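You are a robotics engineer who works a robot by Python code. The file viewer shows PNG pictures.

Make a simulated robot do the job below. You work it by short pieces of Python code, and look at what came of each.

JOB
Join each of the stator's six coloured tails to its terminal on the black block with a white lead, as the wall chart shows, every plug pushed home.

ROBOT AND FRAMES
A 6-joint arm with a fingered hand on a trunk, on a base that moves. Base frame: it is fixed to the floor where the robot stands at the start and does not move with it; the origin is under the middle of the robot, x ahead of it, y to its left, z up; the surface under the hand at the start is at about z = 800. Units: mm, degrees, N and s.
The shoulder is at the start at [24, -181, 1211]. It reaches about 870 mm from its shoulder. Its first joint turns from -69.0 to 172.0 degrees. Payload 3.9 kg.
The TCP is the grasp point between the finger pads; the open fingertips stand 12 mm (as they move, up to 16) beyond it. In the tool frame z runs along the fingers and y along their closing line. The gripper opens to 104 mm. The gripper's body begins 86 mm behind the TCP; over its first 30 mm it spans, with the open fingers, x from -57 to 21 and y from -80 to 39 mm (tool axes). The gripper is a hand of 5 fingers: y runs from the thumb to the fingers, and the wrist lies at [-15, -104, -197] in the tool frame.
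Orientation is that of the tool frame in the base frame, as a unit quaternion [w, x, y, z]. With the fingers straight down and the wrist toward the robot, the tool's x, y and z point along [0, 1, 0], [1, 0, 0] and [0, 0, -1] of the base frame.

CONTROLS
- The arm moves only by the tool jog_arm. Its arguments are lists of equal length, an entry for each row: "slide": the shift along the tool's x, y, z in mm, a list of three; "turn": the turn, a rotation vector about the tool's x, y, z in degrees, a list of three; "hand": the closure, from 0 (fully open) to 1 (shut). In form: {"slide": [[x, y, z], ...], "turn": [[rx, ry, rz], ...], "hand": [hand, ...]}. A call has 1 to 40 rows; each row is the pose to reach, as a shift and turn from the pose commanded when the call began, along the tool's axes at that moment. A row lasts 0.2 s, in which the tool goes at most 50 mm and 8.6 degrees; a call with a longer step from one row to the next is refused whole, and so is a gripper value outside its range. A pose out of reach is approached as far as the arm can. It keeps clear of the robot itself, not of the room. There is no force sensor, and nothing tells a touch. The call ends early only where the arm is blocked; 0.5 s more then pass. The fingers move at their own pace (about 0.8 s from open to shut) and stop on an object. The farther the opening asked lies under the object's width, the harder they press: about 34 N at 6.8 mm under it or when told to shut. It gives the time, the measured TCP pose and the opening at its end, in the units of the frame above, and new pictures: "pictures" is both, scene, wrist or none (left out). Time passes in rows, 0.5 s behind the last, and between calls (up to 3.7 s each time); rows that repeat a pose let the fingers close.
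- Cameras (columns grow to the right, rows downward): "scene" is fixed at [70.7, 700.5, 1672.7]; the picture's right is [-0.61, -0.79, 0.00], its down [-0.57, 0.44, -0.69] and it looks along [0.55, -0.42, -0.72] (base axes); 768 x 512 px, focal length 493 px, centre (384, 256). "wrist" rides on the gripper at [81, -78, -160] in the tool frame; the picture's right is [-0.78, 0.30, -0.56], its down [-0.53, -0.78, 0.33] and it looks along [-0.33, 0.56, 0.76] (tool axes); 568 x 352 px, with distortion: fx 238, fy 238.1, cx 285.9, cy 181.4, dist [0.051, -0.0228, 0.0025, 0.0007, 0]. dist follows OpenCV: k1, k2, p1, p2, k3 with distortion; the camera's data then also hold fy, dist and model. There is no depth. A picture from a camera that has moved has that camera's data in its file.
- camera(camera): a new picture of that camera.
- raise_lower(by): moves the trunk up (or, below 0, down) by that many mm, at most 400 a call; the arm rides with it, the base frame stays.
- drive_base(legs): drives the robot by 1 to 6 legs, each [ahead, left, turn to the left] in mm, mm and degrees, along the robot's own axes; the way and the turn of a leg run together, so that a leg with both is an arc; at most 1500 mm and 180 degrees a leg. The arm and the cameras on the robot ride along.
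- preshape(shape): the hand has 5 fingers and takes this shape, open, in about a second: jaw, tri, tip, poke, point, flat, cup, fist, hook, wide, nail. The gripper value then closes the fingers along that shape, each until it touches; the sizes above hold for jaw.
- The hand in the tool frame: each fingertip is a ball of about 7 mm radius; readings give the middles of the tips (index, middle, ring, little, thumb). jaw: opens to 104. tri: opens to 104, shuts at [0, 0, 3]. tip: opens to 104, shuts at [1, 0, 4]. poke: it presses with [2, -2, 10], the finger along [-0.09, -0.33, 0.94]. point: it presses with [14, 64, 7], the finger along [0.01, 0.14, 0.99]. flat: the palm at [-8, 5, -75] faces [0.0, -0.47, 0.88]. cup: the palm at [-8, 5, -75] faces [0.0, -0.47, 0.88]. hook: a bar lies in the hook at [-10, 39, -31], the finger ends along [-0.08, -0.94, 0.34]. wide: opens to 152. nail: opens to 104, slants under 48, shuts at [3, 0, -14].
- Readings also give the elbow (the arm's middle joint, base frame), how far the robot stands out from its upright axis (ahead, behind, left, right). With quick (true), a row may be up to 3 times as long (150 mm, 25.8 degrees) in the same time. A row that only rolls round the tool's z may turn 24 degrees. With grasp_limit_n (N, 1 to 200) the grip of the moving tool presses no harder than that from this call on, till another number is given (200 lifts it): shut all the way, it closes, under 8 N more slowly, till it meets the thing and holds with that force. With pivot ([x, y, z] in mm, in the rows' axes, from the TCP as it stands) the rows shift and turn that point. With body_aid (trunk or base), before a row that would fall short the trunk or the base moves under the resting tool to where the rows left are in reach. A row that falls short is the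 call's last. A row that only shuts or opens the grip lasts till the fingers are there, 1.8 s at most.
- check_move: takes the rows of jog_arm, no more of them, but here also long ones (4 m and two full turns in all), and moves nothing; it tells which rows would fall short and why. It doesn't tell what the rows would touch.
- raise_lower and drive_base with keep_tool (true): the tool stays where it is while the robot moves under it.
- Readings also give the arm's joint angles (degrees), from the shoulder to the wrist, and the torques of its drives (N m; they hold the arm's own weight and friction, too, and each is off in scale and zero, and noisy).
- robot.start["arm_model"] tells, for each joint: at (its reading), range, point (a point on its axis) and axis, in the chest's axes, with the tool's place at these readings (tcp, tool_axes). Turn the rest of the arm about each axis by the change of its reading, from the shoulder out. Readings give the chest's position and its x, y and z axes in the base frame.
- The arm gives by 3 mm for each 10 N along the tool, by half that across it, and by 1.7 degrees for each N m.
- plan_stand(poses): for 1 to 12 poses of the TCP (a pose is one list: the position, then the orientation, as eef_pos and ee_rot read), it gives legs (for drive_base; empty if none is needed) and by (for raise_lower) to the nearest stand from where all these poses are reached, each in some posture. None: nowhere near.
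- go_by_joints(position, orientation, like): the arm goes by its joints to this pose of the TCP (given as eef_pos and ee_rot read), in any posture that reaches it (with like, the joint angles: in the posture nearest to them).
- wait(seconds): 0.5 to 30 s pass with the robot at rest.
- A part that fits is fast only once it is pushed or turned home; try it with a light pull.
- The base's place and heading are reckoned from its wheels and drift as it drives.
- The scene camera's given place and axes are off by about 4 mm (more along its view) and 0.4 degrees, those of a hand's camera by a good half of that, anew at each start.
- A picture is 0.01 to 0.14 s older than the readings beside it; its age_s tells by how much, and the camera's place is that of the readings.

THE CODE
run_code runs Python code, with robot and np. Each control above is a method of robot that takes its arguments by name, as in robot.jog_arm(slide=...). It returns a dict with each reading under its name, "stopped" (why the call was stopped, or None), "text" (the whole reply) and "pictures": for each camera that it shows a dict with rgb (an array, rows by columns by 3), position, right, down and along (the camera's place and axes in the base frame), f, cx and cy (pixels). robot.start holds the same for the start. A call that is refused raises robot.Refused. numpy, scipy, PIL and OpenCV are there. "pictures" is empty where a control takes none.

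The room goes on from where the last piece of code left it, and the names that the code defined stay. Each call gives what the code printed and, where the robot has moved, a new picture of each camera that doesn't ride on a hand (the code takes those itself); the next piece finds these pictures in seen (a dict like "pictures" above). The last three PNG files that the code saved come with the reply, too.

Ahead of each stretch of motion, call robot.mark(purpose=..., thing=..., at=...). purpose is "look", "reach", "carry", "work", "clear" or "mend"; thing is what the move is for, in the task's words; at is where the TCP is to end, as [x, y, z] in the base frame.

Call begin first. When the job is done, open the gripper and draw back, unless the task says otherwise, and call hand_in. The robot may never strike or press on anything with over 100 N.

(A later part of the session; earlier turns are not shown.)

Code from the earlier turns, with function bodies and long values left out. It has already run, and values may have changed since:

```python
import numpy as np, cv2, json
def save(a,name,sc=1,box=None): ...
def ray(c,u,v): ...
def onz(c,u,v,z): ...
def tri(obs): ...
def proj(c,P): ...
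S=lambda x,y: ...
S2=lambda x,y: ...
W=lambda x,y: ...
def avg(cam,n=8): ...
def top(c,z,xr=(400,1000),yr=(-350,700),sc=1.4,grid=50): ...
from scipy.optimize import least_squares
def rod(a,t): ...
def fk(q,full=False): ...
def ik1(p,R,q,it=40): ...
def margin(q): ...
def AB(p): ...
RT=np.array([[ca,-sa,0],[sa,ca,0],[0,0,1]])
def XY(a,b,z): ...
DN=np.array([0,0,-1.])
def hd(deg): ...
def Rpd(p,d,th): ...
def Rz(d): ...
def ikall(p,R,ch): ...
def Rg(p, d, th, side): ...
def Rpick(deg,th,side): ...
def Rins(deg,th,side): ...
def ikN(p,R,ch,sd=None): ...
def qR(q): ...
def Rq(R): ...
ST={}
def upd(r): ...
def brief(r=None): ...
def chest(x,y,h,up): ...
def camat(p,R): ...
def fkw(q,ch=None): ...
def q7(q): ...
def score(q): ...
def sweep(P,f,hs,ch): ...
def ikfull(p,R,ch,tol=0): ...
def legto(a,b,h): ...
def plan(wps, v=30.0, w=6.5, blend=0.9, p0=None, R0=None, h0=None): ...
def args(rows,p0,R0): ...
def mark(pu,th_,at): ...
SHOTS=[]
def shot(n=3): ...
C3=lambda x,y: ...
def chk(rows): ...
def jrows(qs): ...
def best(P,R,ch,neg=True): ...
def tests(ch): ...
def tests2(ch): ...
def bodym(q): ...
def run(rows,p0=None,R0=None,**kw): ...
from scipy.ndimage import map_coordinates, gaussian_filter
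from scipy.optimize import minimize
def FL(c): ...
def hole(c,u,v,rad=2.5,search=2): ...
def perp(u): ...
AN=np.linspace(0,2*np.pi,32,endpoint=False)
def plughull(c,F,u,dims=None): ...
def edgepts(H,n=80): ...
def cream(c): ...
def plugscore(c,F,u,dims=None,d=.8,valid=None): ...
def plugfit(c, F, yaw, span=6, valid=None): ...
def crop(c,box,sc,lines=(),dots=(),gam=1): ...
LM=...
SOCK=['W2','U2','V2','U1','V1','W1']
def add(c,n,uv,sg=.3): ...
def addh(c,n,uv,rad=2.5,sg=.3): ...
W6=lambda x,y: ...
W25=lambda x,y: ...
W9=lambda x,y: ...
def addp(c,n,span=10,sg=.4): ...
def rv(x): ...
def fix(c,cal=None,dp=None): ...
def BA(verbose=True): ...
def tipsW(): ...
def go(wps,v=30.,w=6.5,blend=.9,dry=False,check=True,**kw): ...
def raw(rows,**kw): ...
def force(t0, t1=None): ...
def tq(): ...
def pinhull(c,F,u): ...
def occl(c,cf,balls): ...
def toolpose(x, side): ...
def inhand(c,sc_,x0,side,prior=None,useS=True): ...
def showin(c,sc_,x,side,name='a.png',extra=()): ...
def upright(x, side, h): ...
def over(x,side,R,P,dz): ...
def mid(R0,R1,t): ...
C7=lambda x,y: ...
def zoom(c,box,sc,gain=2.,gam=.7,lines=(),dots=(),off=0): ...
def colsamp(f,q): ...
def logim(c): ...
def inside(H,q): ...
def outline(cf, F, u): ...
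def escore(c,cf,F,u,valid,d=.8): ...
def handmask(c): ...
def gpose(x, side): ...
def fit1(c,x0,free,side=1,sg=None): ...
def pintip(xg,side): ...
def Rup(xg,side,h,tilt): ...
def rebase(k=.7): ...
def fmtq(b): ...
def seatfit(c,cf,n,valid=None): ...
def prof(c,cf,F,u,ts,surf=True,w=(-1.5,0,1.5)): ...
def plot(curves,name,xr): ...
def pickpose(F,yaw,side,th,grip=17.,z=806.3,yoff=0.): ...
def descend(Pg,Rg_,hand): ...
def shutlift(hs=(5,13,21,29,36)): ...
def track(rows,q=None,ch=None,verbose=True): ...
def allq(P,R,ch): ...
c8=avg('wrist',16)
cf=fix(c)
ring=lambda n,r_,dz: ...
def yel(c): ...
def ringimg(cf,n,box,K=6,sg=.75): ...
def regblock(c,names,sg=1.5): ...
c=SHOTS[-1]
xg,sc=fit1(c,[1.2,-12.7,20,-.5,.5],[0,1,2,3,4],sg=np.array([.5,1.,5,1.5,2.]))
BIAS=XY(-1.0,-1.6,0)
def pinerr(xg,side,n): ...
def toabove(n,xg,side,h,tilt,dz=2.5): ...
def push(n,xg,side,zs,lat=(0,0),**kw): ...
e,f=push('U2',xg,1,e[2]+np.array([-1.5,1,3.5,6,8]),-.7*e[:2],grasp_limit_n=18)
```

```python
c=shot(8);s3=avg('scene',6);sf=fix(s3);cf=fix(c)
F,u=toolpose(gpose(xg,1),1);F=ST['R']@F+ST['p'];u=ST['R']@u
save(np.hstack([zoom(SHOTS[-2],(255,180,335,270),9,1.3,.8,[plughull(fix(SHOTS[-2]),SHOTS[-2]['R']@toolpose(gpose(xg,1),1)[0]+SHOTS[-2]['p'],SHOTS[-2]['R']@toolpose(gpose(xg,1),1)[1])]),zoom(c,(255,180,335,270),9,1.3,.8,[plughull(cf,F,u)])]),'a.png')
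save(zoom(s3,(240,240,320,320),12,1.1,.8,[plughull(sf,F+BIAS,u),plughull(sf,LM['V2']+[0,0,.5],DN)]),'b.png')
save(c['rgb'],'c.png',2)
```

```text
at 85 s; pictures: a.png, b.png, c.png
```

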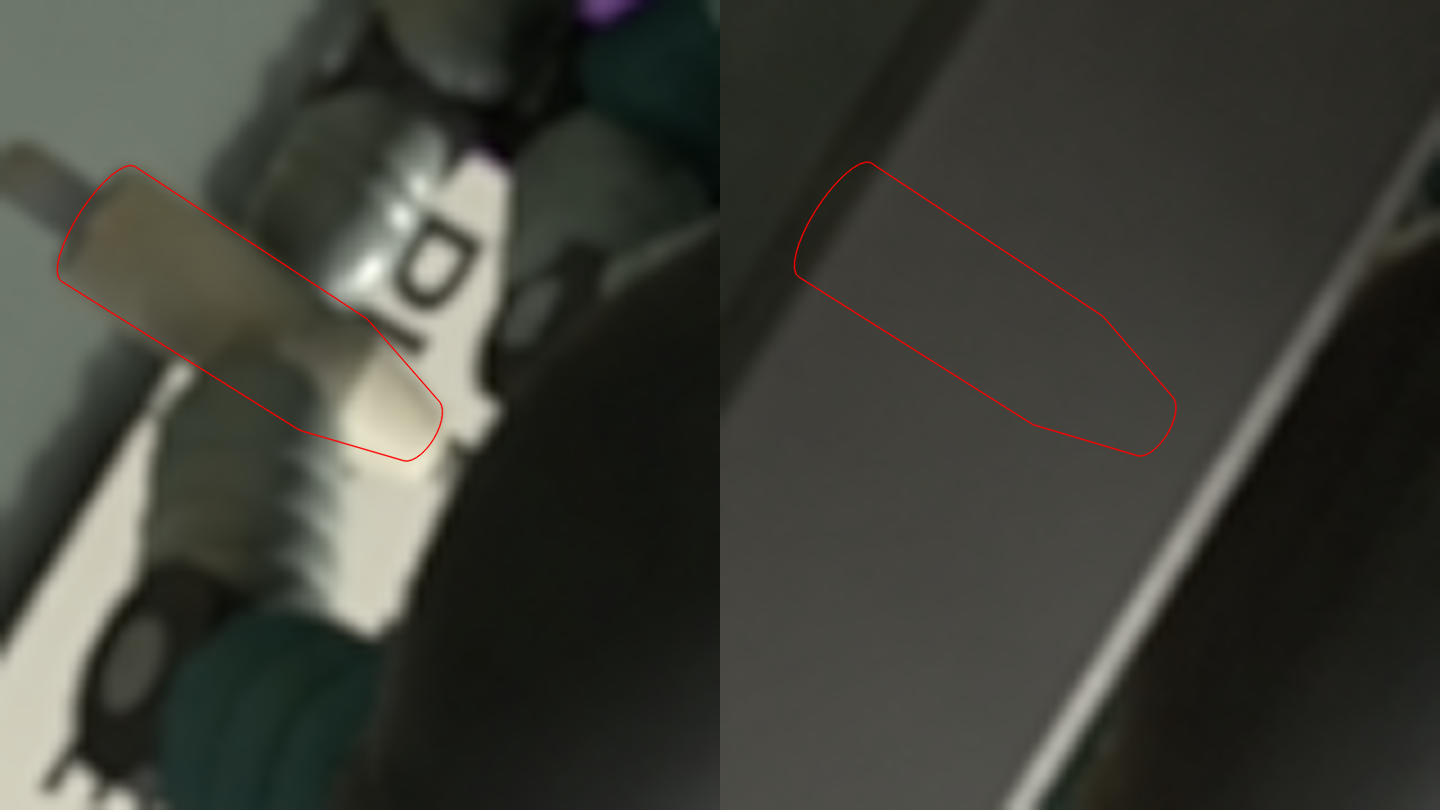

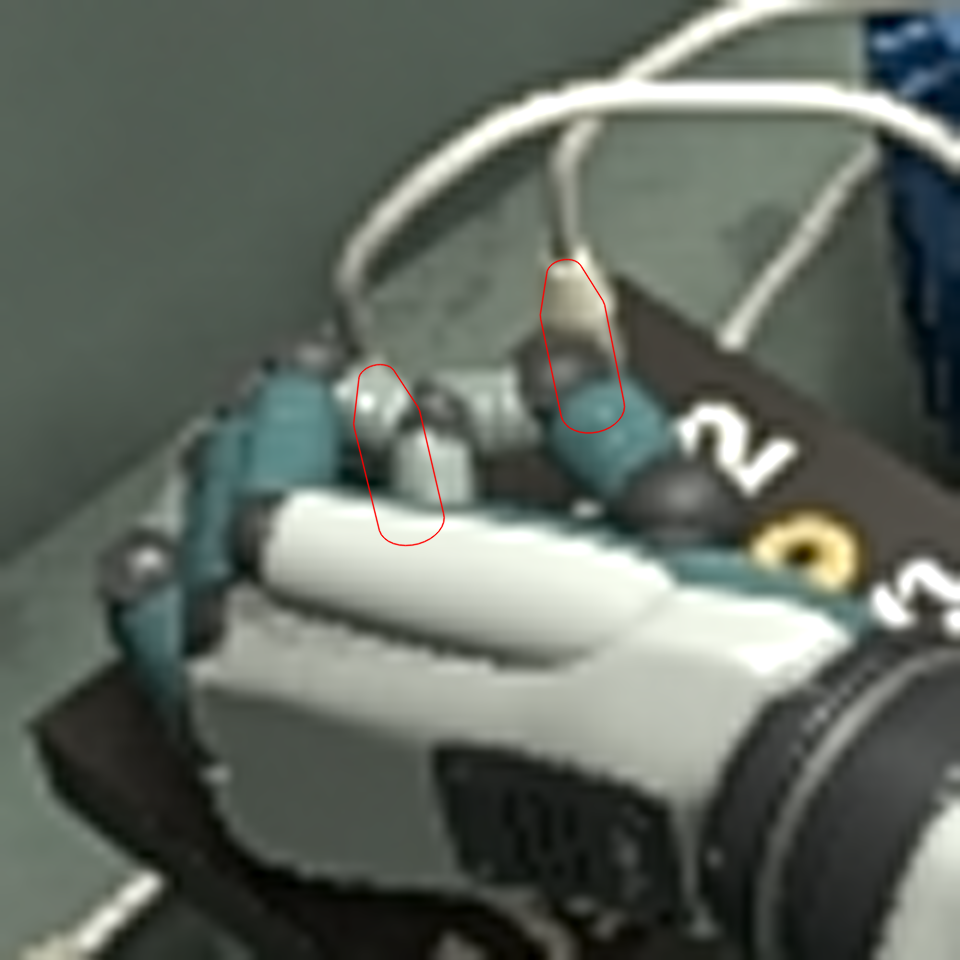

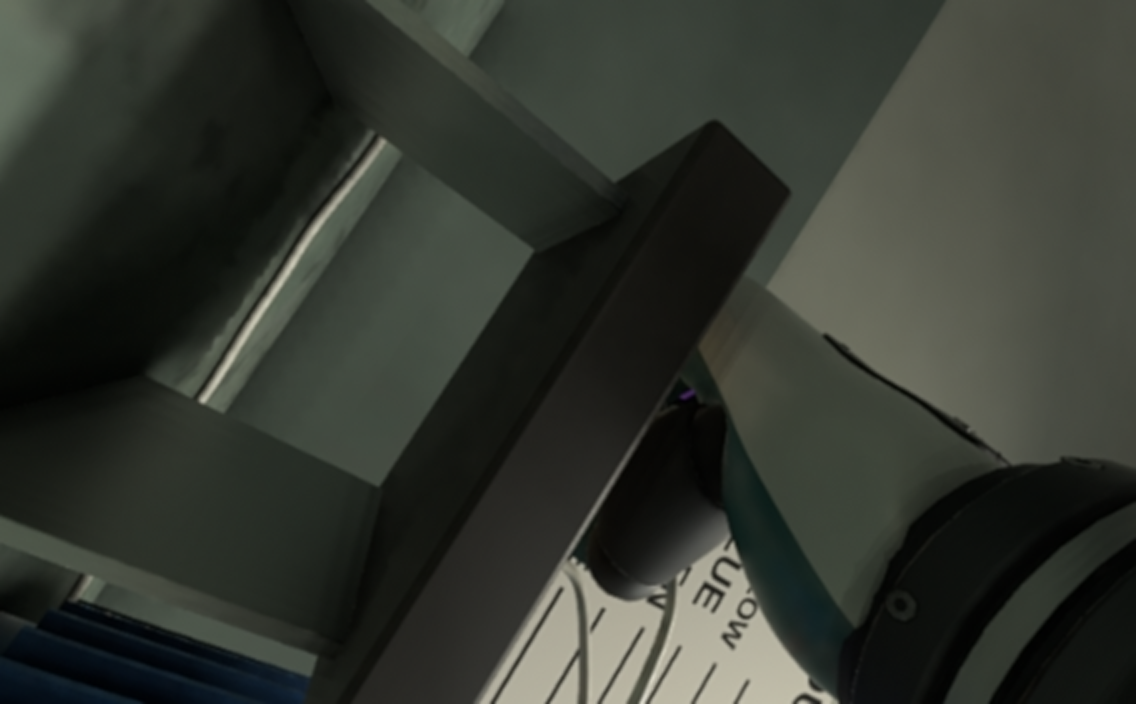

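```python
mark('mend','plug for terminal U2',ST['p']+[0,0,27])
p1=ST['cp'].copy();raw([(p1+[0,0,z],None,1.) for z in(6,15,25,31,34)],grasp_limit_n=25)
c=shot(16);cf=fix(c);print(pinerr(xg,1,'U2'))
def ol(c,xg,side=1):
    F,u=toolpose(gpose(xg,side),side);F=c['R']@F+c['p'];u=c['R']@u;cf=fix(c);return [plughull(cf,F,u),pinhull(cf,F,u)]
save(np.hstack([zoom(c,(248,185,318,250),11,1.8,.8),zoom(c,(248,185,318,250),11,1.8,.8,ol(c,xg))]),'a.png')
```

```text
t 86.7 stopped None pos [740.2, 473.2, 960.6] AB [828.2 293.1 960.6] gap 6.0 tips [5.8, 8.7, -14.3] [4.4, -11.4, -15.0] 
  q [38.1, 15.7, 0.0, 56.8, -70.0, -30.7, -6.2] tq [15.1, 5.77, 0.58, 7.06, -0.55, 0.27, 0.05] chest [-49.1, 164.4, 1192.1]
  miss [ 0.8 -2.1  2.5] [0.  0.  0.1]
[ 0.4 -2.  26.8]
at 87 s; pictures: scene, a.png
```

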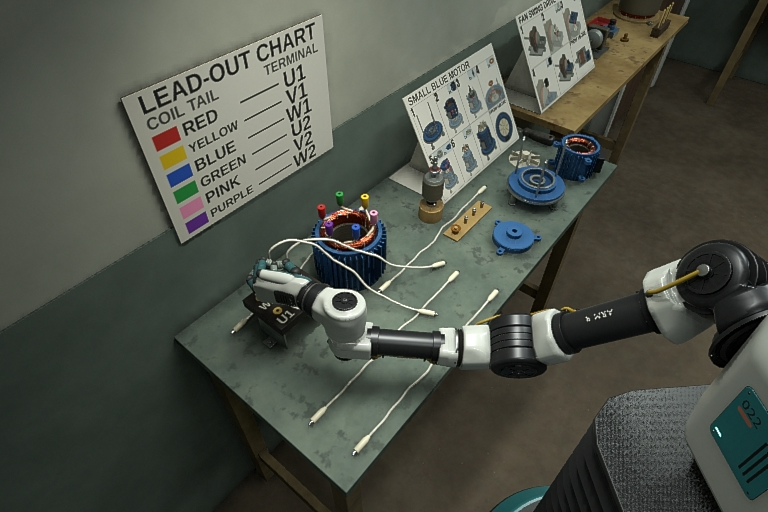

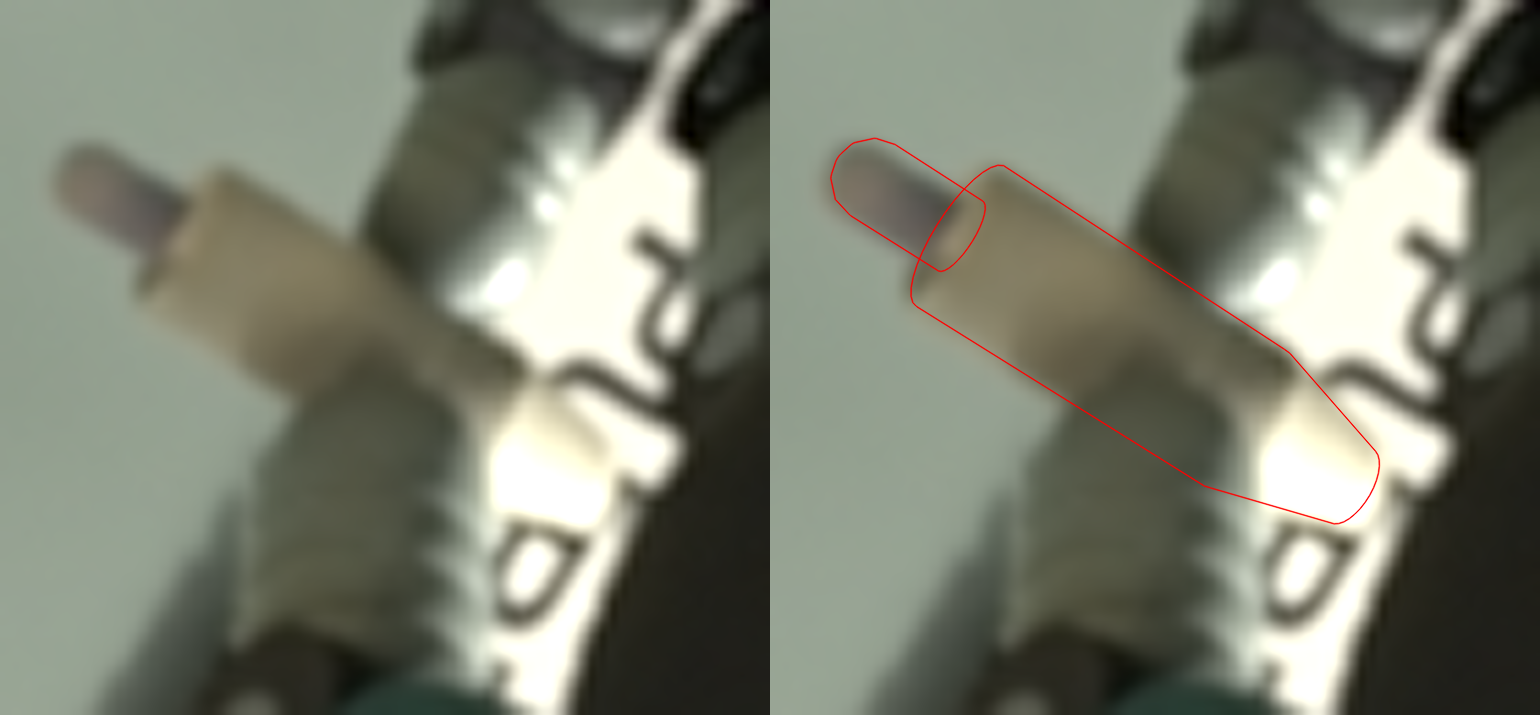

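```python
def lin(c):
    if 'ln' not in c:c['ln']=(FL(c)/255.)**2.2
    return c['ln']
def cs3(f,q): return np.stack([map_coordinates(f[...,i],[q[:,1],q[:,0]],order=3,mode='nearest') for i in range(3)],1)
def cross(c,cf,F,u,t0,t1):
    v=F-u*(t0+t1)/2-cf['position'];v/=np.linalg.norm(v);n=np.cross(u,v);n/=np.linalg.norm(n);ss=np.arange(-9,9.01,.1)
    return ss,np.mean([cs3(FL(c),proj(cf,F-u*t+ss[:,None]*n)) for t in np.linspace(t0,t1,7)],0)
def along(c,cf,F,u,off=(-1,0,1),ts=np.arange(-14,42,.1)):
    v=F-cf['position'];v/=np.linalg.norm(v);n=np.cross(u,v);n/=np.linalg.norm(n)
    return ts,np.mean([cs3(FL(c),proj(cf,F-u*ts[:,None]+k*n)) for k in off],0)
def wpose(c,xg,side=1):
    F,u=toolpose(gpose(xg,side),side);return c['R']@F+c['p'],c['R']@u
def peaks(x,Y,rs):
    g=np.linalg.norm(np.gradient(Y,axis=0),axis=1);o=[]
    for a,b in rs:
        m=(x>=a)&(x<=b);gg=g[m];k=gg>.6*gg.max();o.append(round(float((x[m]*(gg-.6*gg.max()))[k].sum()/(gg-.6*gg.max())[k].sum()),2))
    return o
cA=SHOTS[11];cB=SHOTS[-3];cC=SHOTS[-1]
cur=[]
for nm,k,kf,(F,u) in[('V2 seated',cB,fix(cB,dp=np.r_[BIAS,0,0,0]),(LM['V2']+[0,0,.5],DN)),('V2 in hand',cA,fix(cA),wpose(cA,[-.5,-7.8,15.7,1,0])),('U2 a',cB,fix(cB),wpose(cB,xg)),('U2 b',cC,fix(cC),wpose(cC,xg))]:
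    x,Y=cross(k,kf,F,u,3,6.5);pk=peaks(x,Y,[(-7.5,-4),(4,7.5)]);cur.append((x,Y))
    x2,Y2=cross(k,kf,F,u,-6.5,-3);pp=peaks(x2,Y2,[(-4.5,-1.5),(1.5,4.5)])
    x3,Y3=along(k,kf,F,u);print(nm,'body',pk,round(pk[1]-pk[0],2),'pin',pp,round(pp[1]-pp[0],2),'along',peaks(x3,Y3,[(-13,-7),(-2,3.5),(23,30)]))
plot(cur,'a.png',(-9,9))
```

```text
V2 seated body [-5.34, 6.45] 11.79 pin [-1.65, 1.91] 3.56 along [-10.84, -1.42, 25.71]
V2 in hand body [-5.73, 5.74] 11.47 pin [-2.54, 2.55] 5.09 along [-9.88, -0.2, 28.59]
U2 a body [-5.37, 5.51] 10.88 pin [-2.58, 2.48] 5.06 along [-10.12, -0.61, 27.62]
U2 b body [-5.47, 5.47] 10.94 pin [-2.06, 2.96] 5.02 along [-10.25, -0.97, 27.39]
at 87 s; pictures: a.png
```

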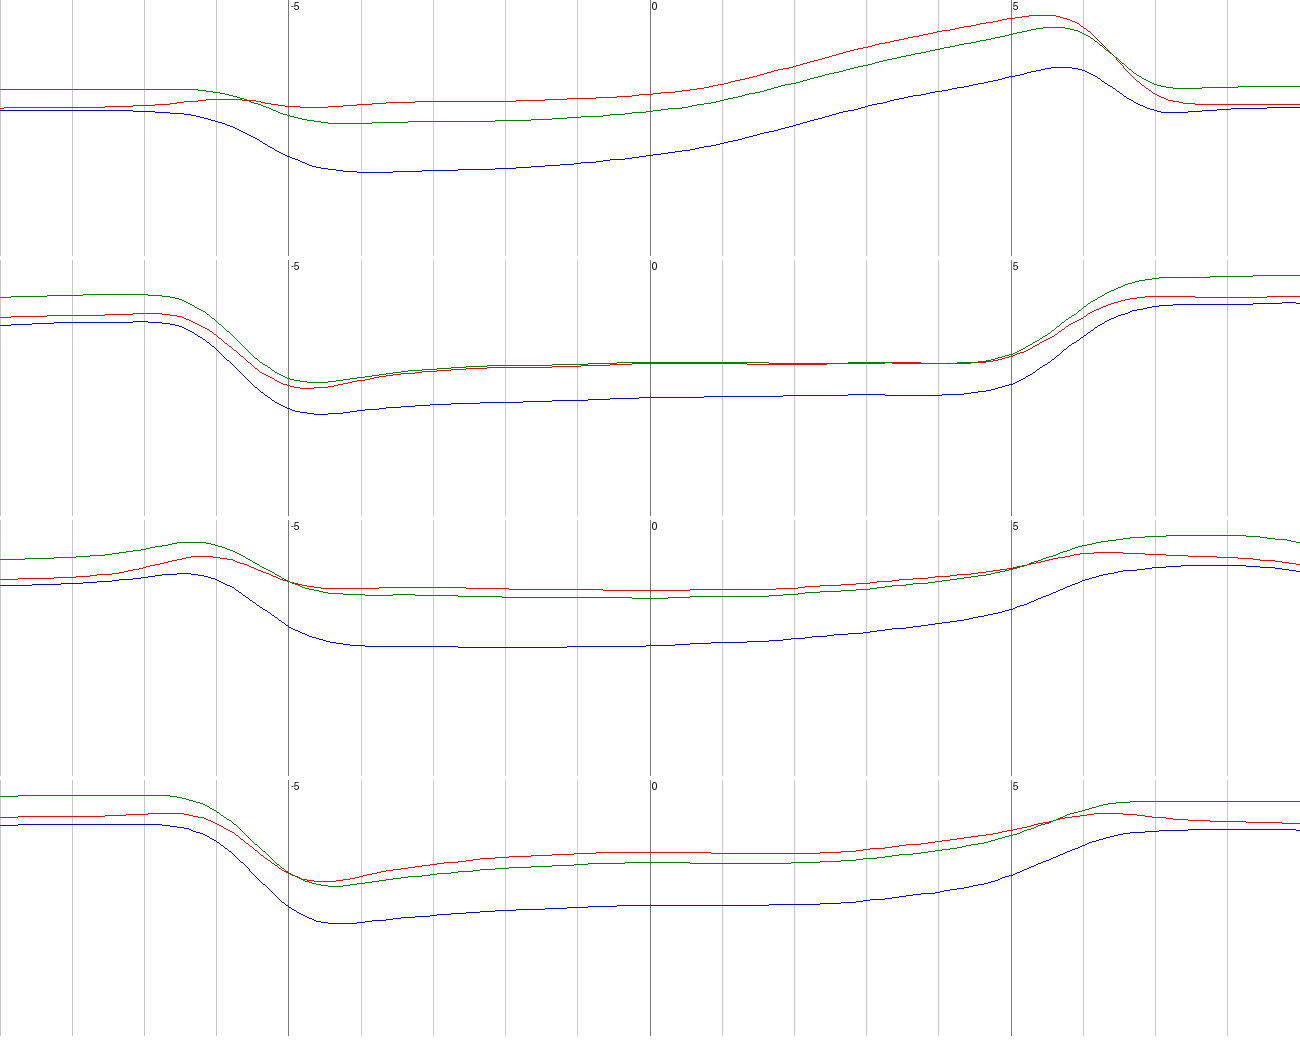

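```python
def blockframe():
    o=np.mean([LM[n] for n in SOCK],0);eb=(LM['W2']+LM['U1']-LM['V2']-LM['W1']);eb[2]=0;eb/=np.linalg.norm(eb);return o,np.stack([np.cross(eb,[0,0,1]),eb,[0,0,1]],1)
BOX=np.array([-67.,48,-67,67,-22,-1.3,1.5])   # a0,a1,b0,b1,z0,z1,bevel
def boxsamples(cf,B):
    o,M=blockframe();rho=B[6];lo=B[[0,2,4]]+rho;hi=B[[1,3,5]]-rho;cam=M.T@(cf['position']-o);P=[];N=[];ID_=[]
    for ax in range(3):
        i,j=[k for k in range(3) if k!=ax]
        for si in(0,1):
            for sj in(0,1):
                vi=cam[i]>hi[i] if si else cam[i]<lo[i];vj=cam[j]>hi[j] if sj else cam[j]<lo[j]
                if vi==vj:continue
                for t in np.linspace(.12,.88,6) if ax==2 else np.linspace(.04,.96,30):
                    p=np.zeros(3);p[ax]=lo[ax]+t*(hi[ax]-lo[ax]);p[i]=(lo,hi)[si][i];p[j]=(lo,hi)[sj][j]
                    e=np.zeros(3);e[ax]=1;n=np.cross(e,p-cam);n/=np.linalg.norm(n);out=np.zeros(3);out[i]=2*si-1;out[j]=2*sj-1;n*=np.sign(n@out)
                    P.append(o+M@(p+rho*n));N.append(M@n);ID_.append((ax,si,sj,round(t,3)))
    return np.array(P),np.array(N),ID_
def boxmeas(c,cf,B,rng_=3.5):
    P,N,I=boxsamples(cf,B);ok=(P-cf['position'])@cf['along']>25;p=proj(cf,P);n=proj(cf,P+.2*N)-p;n/=np.linalg.norm(n,axis=1)[:,None]
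    g=gaussian_filter(FL(c)[...,1],.5);ss=np.arange(-rng_-2,rng_+2.01,.1);out={}
    for k in range(len(P)):
        if not ok[k] or not(8<p[k,0]<560 and 8<p[k,1]<344):continue
        q=p[k]+ss[:,None]*n[k];y=map_coordinates(g,[q[:,1],q[:,0]],order=1);d=np.gradient(y)*10;m=np.abs(ss)<=rng_;i=np.argmax(np.where(m,d,-9))
        if d[i]<3.5 or abs(ss[i])>rng_-.2 or y[-1]-y[0]<8 or y[0]>75:continue
        w_=np.clip(d-.6*d[i],0,None)*(np.abs(ss-ss[i])<1.3);out[I[k]]=(p[k]+(ss*w_).sum()/w_.sum()*n[k],n[k])
    return out
def boxres(cf,B,meas):
    P,N,I=boxsamples(cf,B);p=proj(cf,P);D=dict(zip(I,p));return np.array([(D[k]-q)@n if k in D else 0. for k,(q,n) in meas.items()])
refs=[SHOTS[i] for i in(2,3,10,14)]
k=SHOTS[2];kf=fix(k,dp=k['dp']);o,M=blockframe()
for xy in[(262,105),(1380,228),(1515,890),(103,655)]:print(M.T@(onz(kf,*W9(*xy),o[2]-1.3)-o))
```

```text
[47.7 67.5 -1.3]
[ 47.7 -66.8  -1.3]
[-64.4 -66.5  -1.3]
[-64.8  65.7  -1.3]
at 87 s; pictures: none, as the robot has not moved
```

```python
BOX=np.array([-65.,47.7,-66.8,66.8,-22,-1.3,1.5])
for it in range(3):
    MS=[boxmeas(k,fix(k,dp=k['dp']),BOX) for k in refs]
    sol=least_squares(lambda B:np.concatenate([boxres(fix(k,dp=k['dp']),B,m) for k,m in zip(refs,MS)]+[[(B[6]-1.5)*1.]]),BOX,loss='cauchy',f_scale=.3);BOX=sol.x
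    print(np.round(BOX,2).tolist(),[len(m) for m in MS],np.median(np.abs(sol.fun)))
def regbox(c,d0=np.zeros(6),show=None):
    d=np.array(d0,float)
    for it,rg in enumerate((5,3,2)):
        m=boxmeas(c,fix(c,dp=d),BOX,rg)
        sol=least_squares(lambda d:np.r_[boxres(fix(c,dp=d),BOX,m)/.6,d[:3]/2,d[3:]/.15],d,loss='cauchy',f_scale=1.);d=sol.x
    r=boxres(fix(c,dp=d),BOX,m);sd=np.sqrt(np.diag(RT.T@np.linalg.inv(sol.jac.T@sol.jac)[:3,:3]@RT))
    tc=d[:3]+np.cross(np.radians(d[3:]),c['p']-c['position'])
    print(c['id'],'n',len(m),'med',round(float(np.median(np.abs(r))),2),'cam',np.round(AB(d[:3]),2).tolist(),'sd',np.round(sd,2).tolist(),'rot',np.round(d[3:],2).tolist(),'at tcp',np.round(AB(tc),2).tolist(),'edges',sorted({k[:3] for k in m}))
    if show:save(zoom(c,(0,0,568,352),2,1.6,.7,[],[q for q,n in m.values()]),show)
    c['dq']=d;return tc
for i in(2,3,10,11,12,13,14):regbox(SHOTS[i])
regbox(SHOTS[-3]);regbox(SHOTS[-2],show='a.png');regbox(SHOTS[-1],show='b.png')
```

```text
[-63.56, 50.14, -67.46, 67.34, -23.43, -1.82, 0.85] [83, 68, 63, 68] 0.21873317699153583
[-63.44, 49.77, -67.16, 67.19, -23.37, -2.02, -0.14] [83, 68, 78, 68] 0.18580692471565424
[-63.3, 49.75, -67.09, 67.19, -23.33, -2.14, -0.47] [87, 65, 77, 68] 0.1707523895857636
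2 n 90 med 0.08 cam [-0.66, -0.2, -0.53] sd [0.6, 0.68, 0.68] rot [0.05, -0.05, -0.05] at tcp [-0.44, -0.16, -0.43] edges [(0, 0, 1), (0, 1, 1), (1, 0, 0), (1, 1, 1), (2, 0, 1)]
3 n 71 med 0.07 cam [-0.17, 0.13, -0.0] sd [0.39, 0.51, 0.42] rot [0.04, -0.01, -0.02] at tcp [-0.1, 0.2, 0.05] edges [(0, 0, 1), (0, 1, 1), (1, 0, 0), (1, 1, 1), (2, 0, 1)]
10 n 81 med 0.14 cam [-0.83, 1.12, 0.54] sd [0.28, 0.6, 0.35] rot [-0.33, 0.04, -0.16] at tcp [-0.79, 0.86, 0.27] edges [(0, 0, 1), (0, 1, 1), (1, 0, 0), (1, 1, 1), (2, 0, 0)]
11 n 82 med 0.12 cam [-0.79, 0.89, 0.48] sd [0.26, 0.53, 0.32] rot [-0.31, 0.02, -0.13] at tcp [-0.76, 0.73, 0.29] edges [(0, 0, 1), (0, 1, 1), (1, 0, 0), (1, 1, 1), (2, 0, 0)]
12 n 90 med 0.25 cam [-6.3, 2.47, -5.15] sd [0.39, 0.44, 0.36] rot [0.07, -1.09, 0.05] at tcp [-7.52, 2.84, -1.67] edges [(0, 0, 0), (0, 1, 0), (1, 0, 1), (1, 1, 0), (2, 0, 0)]
13 n 74 med 0.16 cam [-0.27, 0.89, -1.15] sd [0.27, 0.37, 0.22] rot [0.38, -0.07, 0.04] at tcp [-0.44, 0.6, -0.73] edges [(0, 0, 0), (0, 1, 0), (1, 0, 1), (1, 1, 0), (2, 0, 0)]
14 n 74 med 0.09 cam [-0.19, -0.43, 0.2] sd [0.46, 0.58, 0.62] rot [-0.03, -0.01, 0.04] at tcp [-0.13, -0.29, 0.23] edges [(0, 0, 1), (0, 1, 0), (1, 0, 0), (1, 1, 1), (2, 1, 1)]
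19 n 58 med 0.09 cam [0.17, -0.64, -0.81] sd [0.29, 0.47, 0.25] rot [-0.06, -0.06, -0.0] at tcp [0.12, -0.57, -0.64] edges [(0, 0, 1), (0, 1, 1), (1, 0, 0), (1, 1, 1)]
20 n 64 med 0.16 cam [-0.28, -2.51, -1.35] sd [0.22, 0.96, 0.24] rot [-0.11, -0.26, 0.68] at tcp [-0.36, -0.18, -0.59] edges [(0, 0, 0), (0, 1, 0), (1, 0, 1), (1, 1, 0), (2, 0, 1)]
21 n 53 med 0.38 cam [-0.77, 4.63, -0.82] sd [0.35, 1.34, 0.23] rot [-0.38, -0.0, -3.57] at tcp [-2.0, -6.07, -0.95] edges [(1, 0, 0), (1, 0, 1), (2, 0, 1)]
at 87 s; pictures: a.png, b.png
```

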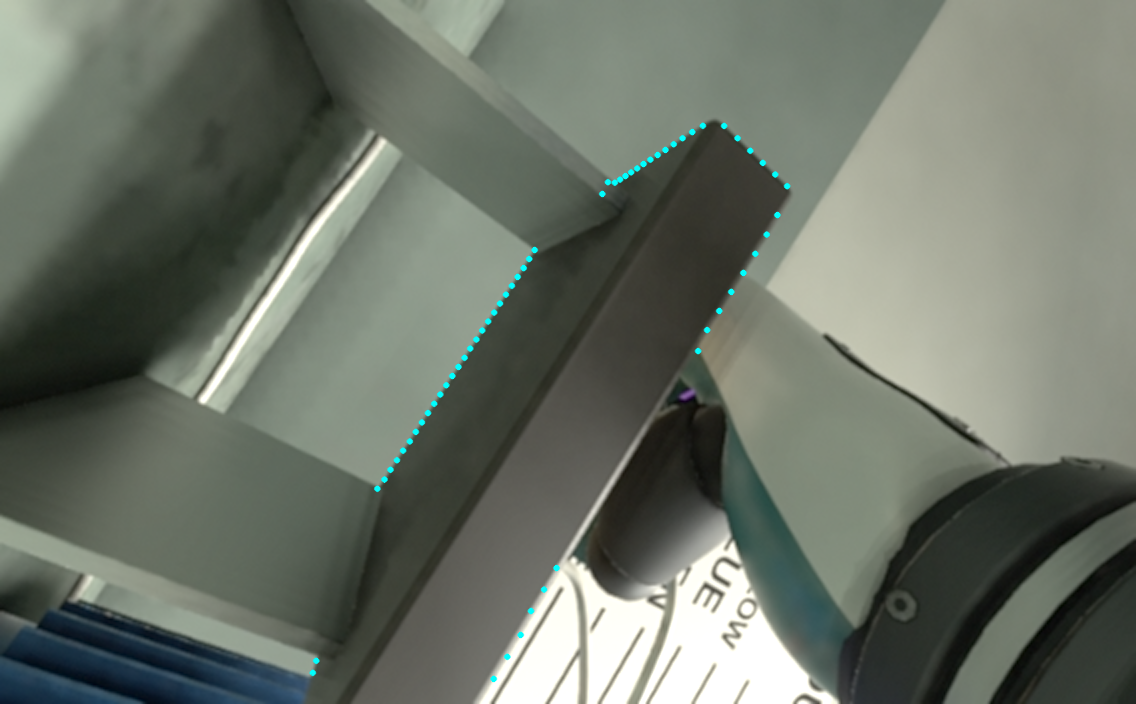

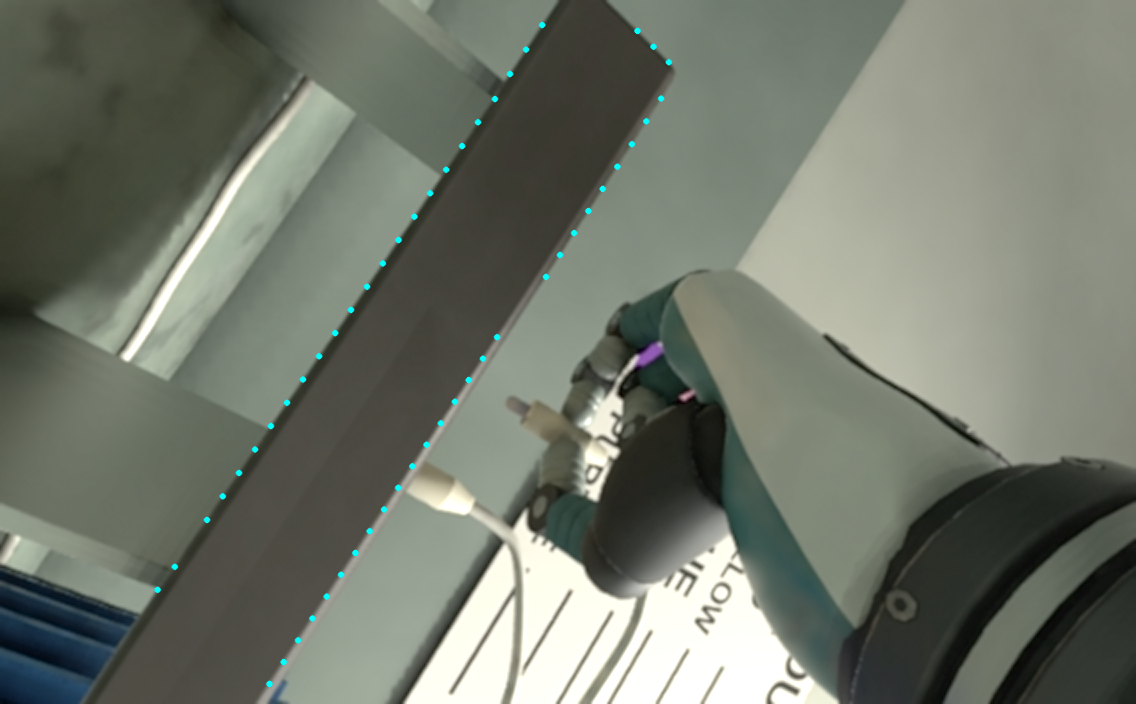

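```python
BIAS=BIAS+XY(2.4,.2,0)
mark('work','press the plug into terminal U2',ST['p']-[0,0,40])
e=toabove('U2',xg,1,-32,2.);ST['t0']=tq()
e,f=push('U2',xg,1,e[2]+np.array([-1.5,1,3.5,6,8]),-.6*e[:2])
```

```text
rows 6 err 0 maxstep 2.8 margin 39.0 body 29.8 2 min|q6| 29.0 minq4 52.0 end [ 37.7  15.8  52.2 -78.8 -29.4   3.7]
t 87.9 stopped None pos [737.5, 473.6, 936.3] AB [825.6 294.1 936.3] gap 6.0 tips [5.8, 8.7, -14.3] [4.4, -11.4, -15.0] 
  q [37.3, 15.8, 0.0, 53.2, -77.5, -29.6, 2.3] tq [14.41, 7.08, 0.62, 6.93, -0.47, 0.19, 0.07] chest [-49.1, 164.4, 1192.1]
  miss [ 0.7 -0.8 -0.1] [-0.   0.2  0.1]
pin [ 0.4 -1.   2.4]
t 89.4 stopped None pos [735.7, 474.1, 928.8] AB [824.  295.  928.8] gap 5.5 tips [2.8, 9.1, -13.0] [3.2, -10.9, -15.9] 
  q [37.4, 15.9, 0.0, 51.5, -80.3, -29.2, 5.7] tq [11.24, 5.69, 0.52, 4.17, 0.77, 0.13, 0.14] chest [-49.3, 164.5, 1192.2]
  miss [-0.8 -0.8  2.7] [0. 0. 0.]
pin [-1.2 -0.  -5.1] F [-2.4  0.6  6.4]
at 89 s; pictures: scene
```

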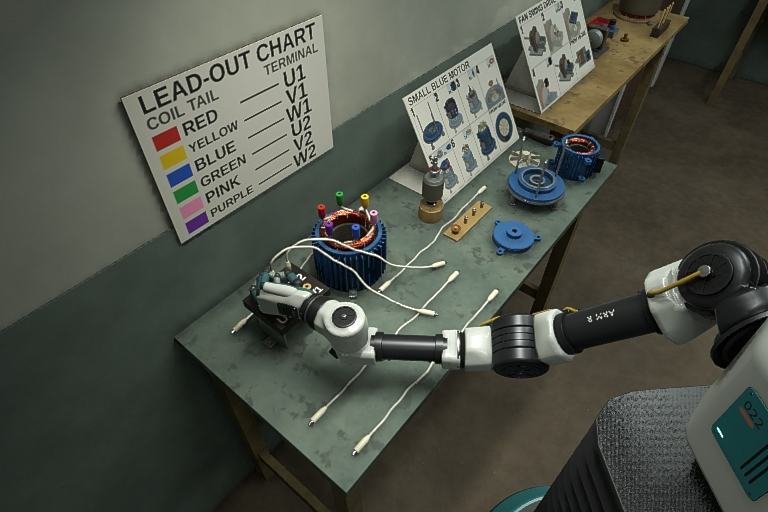

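```python
e,f=push('U2',xg,1,[2,4,6],(-.5,0))
if e[2]<-7.5:
    e,f=push('U2',xg,1,[3,6,9,11])
```

```text
t 90.4 stopped None pos [733.8, 475.4, 927.0] AB [822.5 296.7 927. ] gap 5.6 tips [2.8, 9.1, -13.0] [1.3, -9.7, -16.1] 
  q [37.4, 16.0, 0.0, 50.6, -82.9, -29.0, 8.7] tq [6.28, 5.49, 0.8, 0.24, 1.53, -0.13, 0.35] chest [-52.4, 162.0, 1193.1]
  miss [-2.2  0.6  6.9] [ 0.4 -0.4  0.1]
pin [-2.5  1.8 -7. ] F [-2.2  3.1 13.1]
at 90 s; pictures: scene
```

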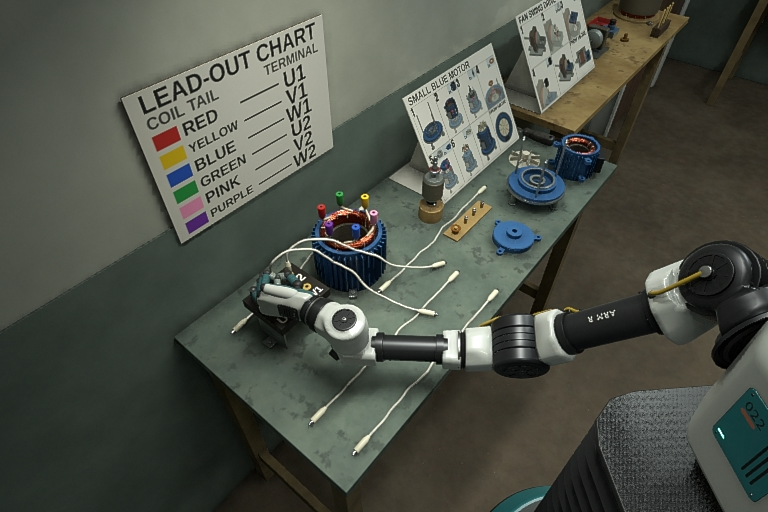

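```python
s4=avg('scene',8);sf=fix(s4);c=shot(6)
ax=lambda n:proj(sf,[LM[n]+[0,0,z] for z in(35,70)])
save(np.hstack([zoom(k,(255,245,305,295),15,1.,.9,[plughull(sf,LM['U2']+[0,0,7],DN),ax('U2'),ax('V2'),plughull(sf,LM['V2']+[0,0,.5],DN)]) for k in(s3,s4)]),'b.png')
regbox(c)
```

```text
22 n 69 med 0.2 cam [-0.66, -1.8, -2.44] sd [0.18, 0.41, 0.23] rot [-0.26, -0.12, 0.01] at tcp [-0.73, -1.42, -2.17] edges [(0, 0, 0), (0, 1, 0), (1, 0, 1), (1, 1, 0), (2, 0, 1)]
at 90 s; pictures: b.png
```

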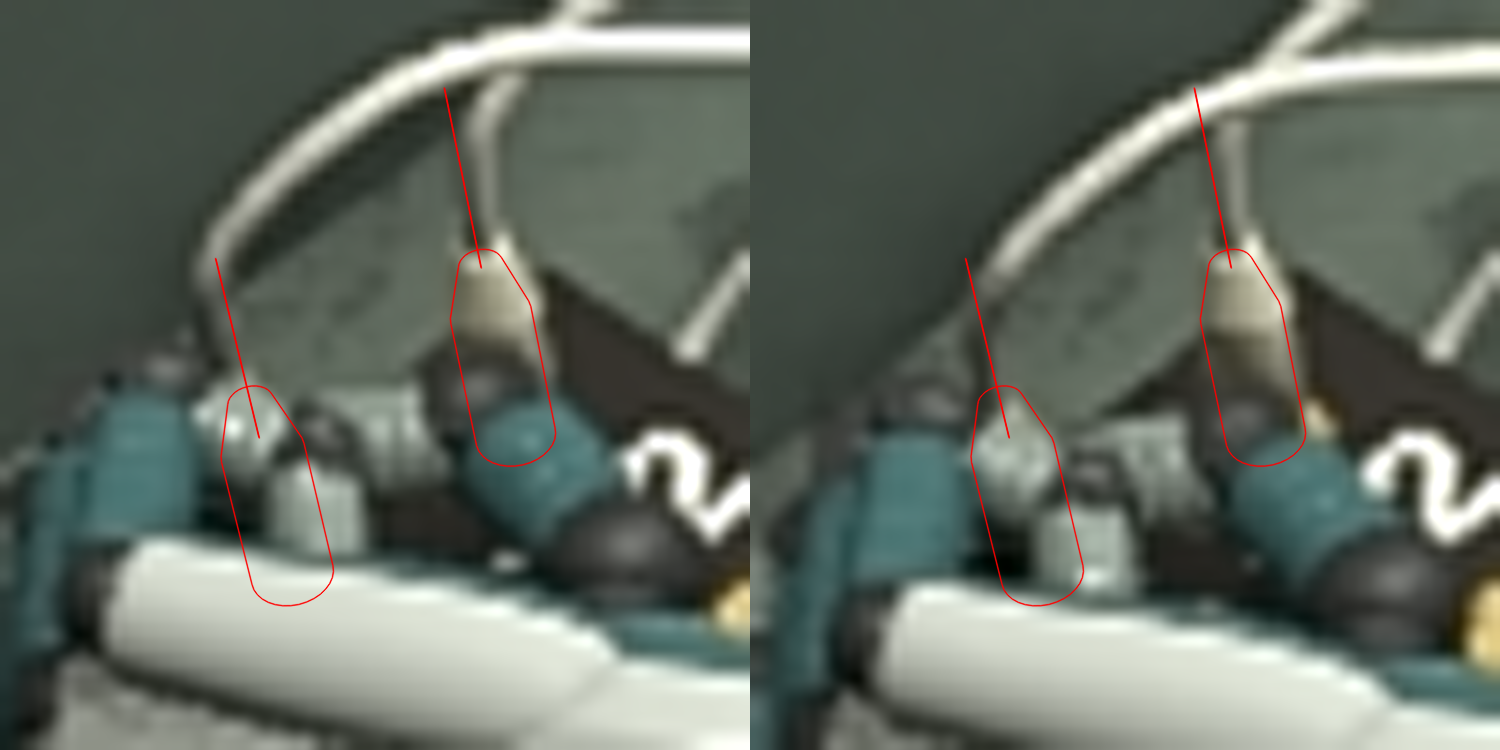

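```python
def wiggle(n,xg,side,dz,r=1.8,sink=0.,start=180):
    p1=ST['cp']+[0,0,dz];rows=[(p1,None,1.)]
    for i in range(7):a=np.radians(start+60*i);rows.append((p1+XY(r*np.cos(a),r*np.sin(a),-sink*(i+1)/7),None,1.))
    rows.append((p1-[0,0,sink],None,1.));raw(rows);e=pinerr(xg,side,n);f=force(ST['t0']);print('pin',e,'F',f);return e,f
e,f=wiggle('U2',xg,1,7.,2.,2.)
```

```text
t 92.5 stopped None pos [735.5, 474.3, 928.1] AB [823.9 295.3 928.1] gap 5.9 tips [3.5, 8.7, -13.7] [2.9, -11.0, -15.5] 
  q [37.0, 15.8, 0.0, 51.6, -81.0, -29.2, 6.5] tq [12.92, 6.43, 0.61, 5.2, 0.34, 0.08, 0.06] chest [-51.1, 165.2, 1192.9]
  miss [-0.5 -0.5  3. ] [ 0.2 -0.2  0.2]
pin [-1.2  0.2 -5.9] F [-2.3  0.7  3.8]
at 93 s; pictures: scene
```

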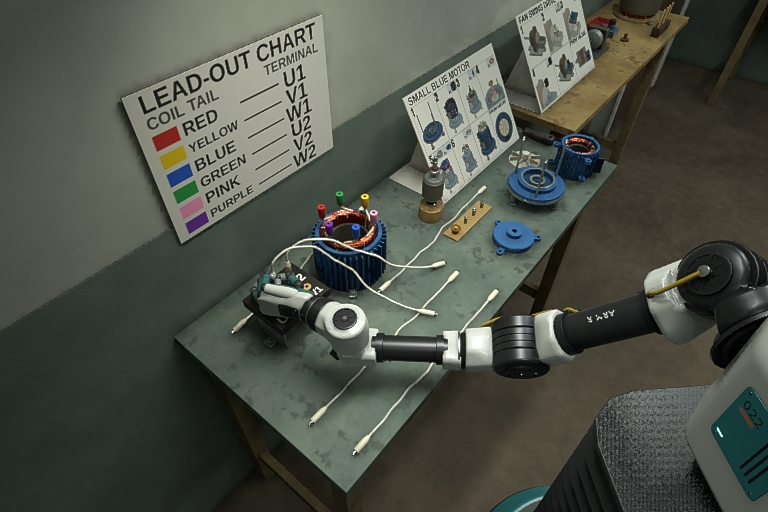

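```python
p1=ST['cp'].copy()
raw([(p1+XY(.25*z,0,-z),None,1.) for z in(2.5,5,7.5,9)]);e=pinerr(xg,1,'U2');f=force(ST['t0']);print('pin',e,'F',f)
```

```text
t 93.8 stopped None pos [737.3, 474.8, 919.3] AB [825.7 295.3 919.3] gap 5.9 tips [3.0, 8.8, -14.0] [1.9, -9.7, -16.0] 
  q [37.7, 16.2, 0.0, 48.9, -84.5, -28.6, 10.7] tq [10.22, 5.32, 0.67, 2.85, 0.87, 0.09, 0.27] chest [-51.6, 163.7, 1194.1]
  miss [-0.9 -0.5  3.2] [ 0.2 -0.2  0.1]
pin [  0.7   0.4 -14.7] F [-1.6  1.4  8.1]
at 94 s; pictures: scene
```

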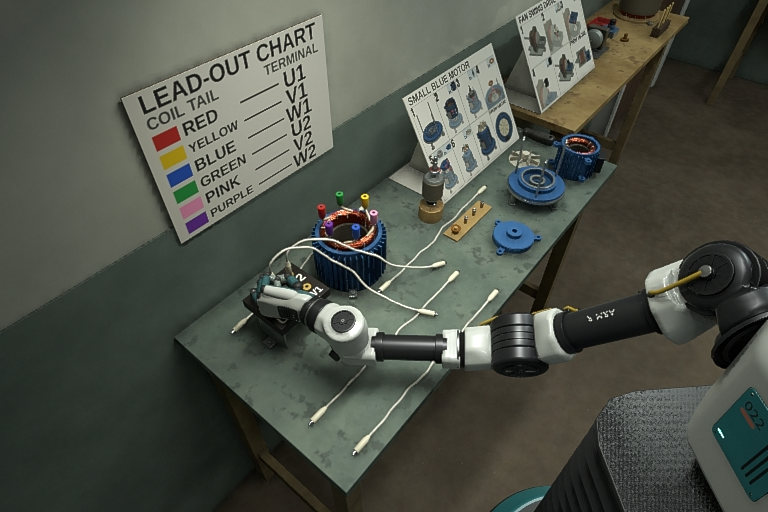

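```python
p1=ST['cp'].copy()
raw([(p1+XY(.15*z,0,-z),None,1.) for z in(3,6,9)]);e=pinerr(xg,1,'U2');f=force(ST['t0']);print('pin',e,'F',f)
sA=avg('scene',4)
if e[2]>-18.5 and f[2]>12:
    mark('work','light pull on the plug in U2',ST['p']+[0,0,3])
    p1=ST['cp'].copy();up=(ST['p']-p1)[2]+.15*f[2]+3.5;print(up)
    raw([(p1+XY(-2.*t,0,up*t),None,1.) for t in(.3,.6,.85,1)]);e=pinerr(xg,1,'U2');f=force(ST['t0']);print('pin',e,'F',f)
sB=avg('scene',4)
save(np.hstack([zoom(k,(255,245,305,295),15,1.,.9,[plughull(sf,LM['U2']+[0,0,.5],DN),ax('U2'),ax('V2'),plughull(sf,LM['V2']+[0,0,.5],DN)]) for k in(sA,sB)]),'b.png')
```

```text
t 94.9 stopped None pos [738.7, 475.4, 917.6] AB [827.2 295.6 917.6] gap 5.9 tips [3.0, 8.8, -14.0] [-0.2, -9.9, -16.3] 
  q [38.1, 16.4, 0.0, 47.2, -87.2, -28.2, 14.1] tq [4.07, 4.12, 0.68, -0.91, 2.0, 0.59, 0.31] chest [-53.7, 162.5, 1193.3]
  miss [-0.8 -0.2 10.5] [ 0.7 -0.3  0.1]
pin [  2.3   0.9 -16.3] F [-3.   2.  16.7]
16.550224313525973
t 96.0 stopped None pos [735.6, 475.6, 920.6] AB [824.3 296.5 920.6] gap 5.9 tips [3.9, 9.3, -13.3] [1.4, -9.9, -15.9] 
  q [37.2, 15.9, 0.0, 50.3, -82.5, -28.9, 8.4] tq [15.81, 8.03, 0.64, 8.01, -0.43, -0.48, -0.16] chest [-49.7, 165.1, 1192.4]
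  miss [-1.9  0.4 -3. ] [0.2 0.3 0.1]
pin [ -1.1   1.5 -13.3] F [ 1.1  2.4 -2.3]
at 96 s; pictures: scene, b.png
```

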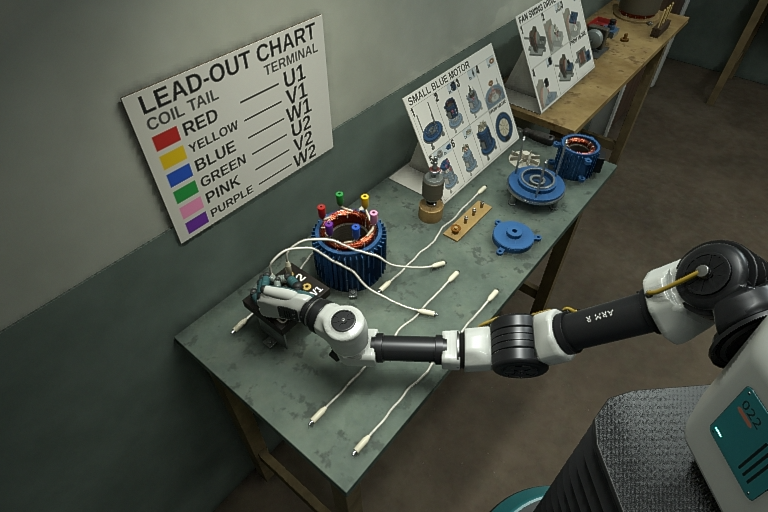

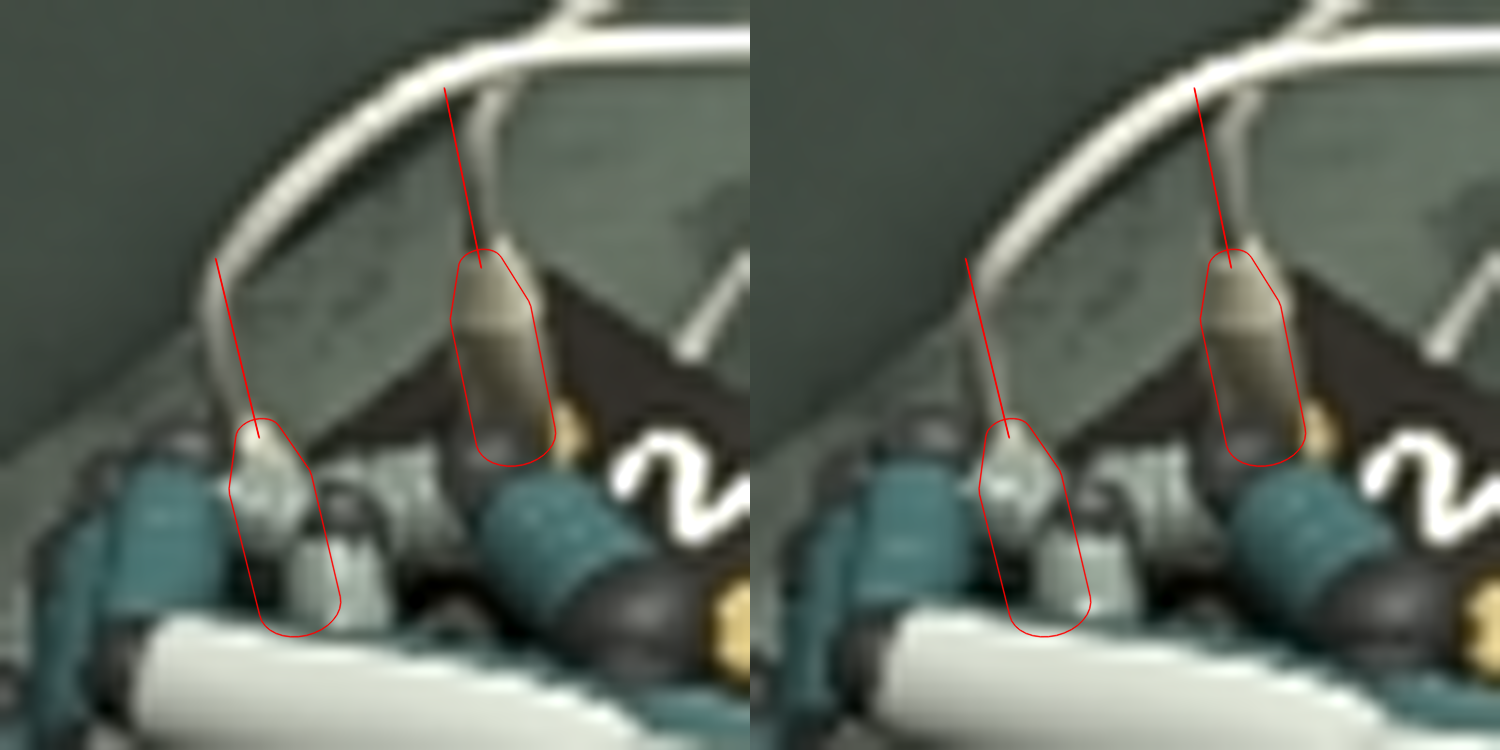

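```python
def release(h,back=32,up=10,hand=.77):
    p1=ST['cp']+[0,0,(ST['p']-ST['cp'])[2]];mark('clear','the seated plug',p1-back*hd(h)+[0,0,up])
    raw([(p1,None,1.),(p1,None,hand)]);return p1-back*hd(h)+[0,0,up]
pb=release(-32)
go([(pb,None,None,14),(pb-25*hd(-32)+[0,0,34],None,None)],v=20)
c=shot(8);cf=fix(c)
for n in('U2','V2'):seatfit(c,cf,n)
m=proj(cf,(LM['V2']+LM['U2'])/2+[0,0,15])[0].astype(int)
save(zoom(c,(m[0]-50,m[1]-55,m[0]+50,m[1]+55),10,1.6,.8,[plughull(cf,LM[n]+[0,0,.5],DN) for n in('U2','V2')]),'a.png')
s3=avg('scene',6);sf=fix(s3);save(top(sf,808,(380,950),(-200,620),1.6),'b.png')
```

```text
t 97.4 stopped None pos [737.1, 475.0, 919.2] AB [825.6 295.6 919.2] gap 25.3 tips [2.2, 18.8, -13.9] [2.6, -19.6, -14.5] 
  q [37.3, 16.0, 0.0, 49.7, -83.8, -28.9, 9.8] tq [14.52, 6.17, 0.63, 7.01, -0.25, 0.0, 0.03] chest [-49.8, 164.6, 1192.6]
  miss [-0.4 -0.2 -1.4] [0. 0. 0.]
rows 8 err 0 maxstep 5.3 margin 32.0 body 22.8 7 min|q6| 29.0 minq4 49.0 end [ 34.6   9.4  65.  -70.7 -35.7 -11.9]
t 99.4 stopped None pos [681.4, 492.7, 963.4] AB [775.3 325.4 963.4] gap 24.9 tips [2.2, 18.8, -13.9] [2.6, -19.6, -14.5] 
  q [33.9, 9.3, 0.0, 66.3, -70.1, -36.0, -12.7] tq [14.56, 4.24, 0.93, 7.01, -0.72, 0.34, 0.08] chest [-50.2, 164.7, 1192.6]
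  miss [-2.2 -0.9 -1.2] [0.  0.  0.2]
U2 face above disc 1.01 side 0.32 tilt 0.1
V2 face above disc 0.8 side 0.57 tilt -2.0
at 99 s; pictures: scene, a.png, b.png
```

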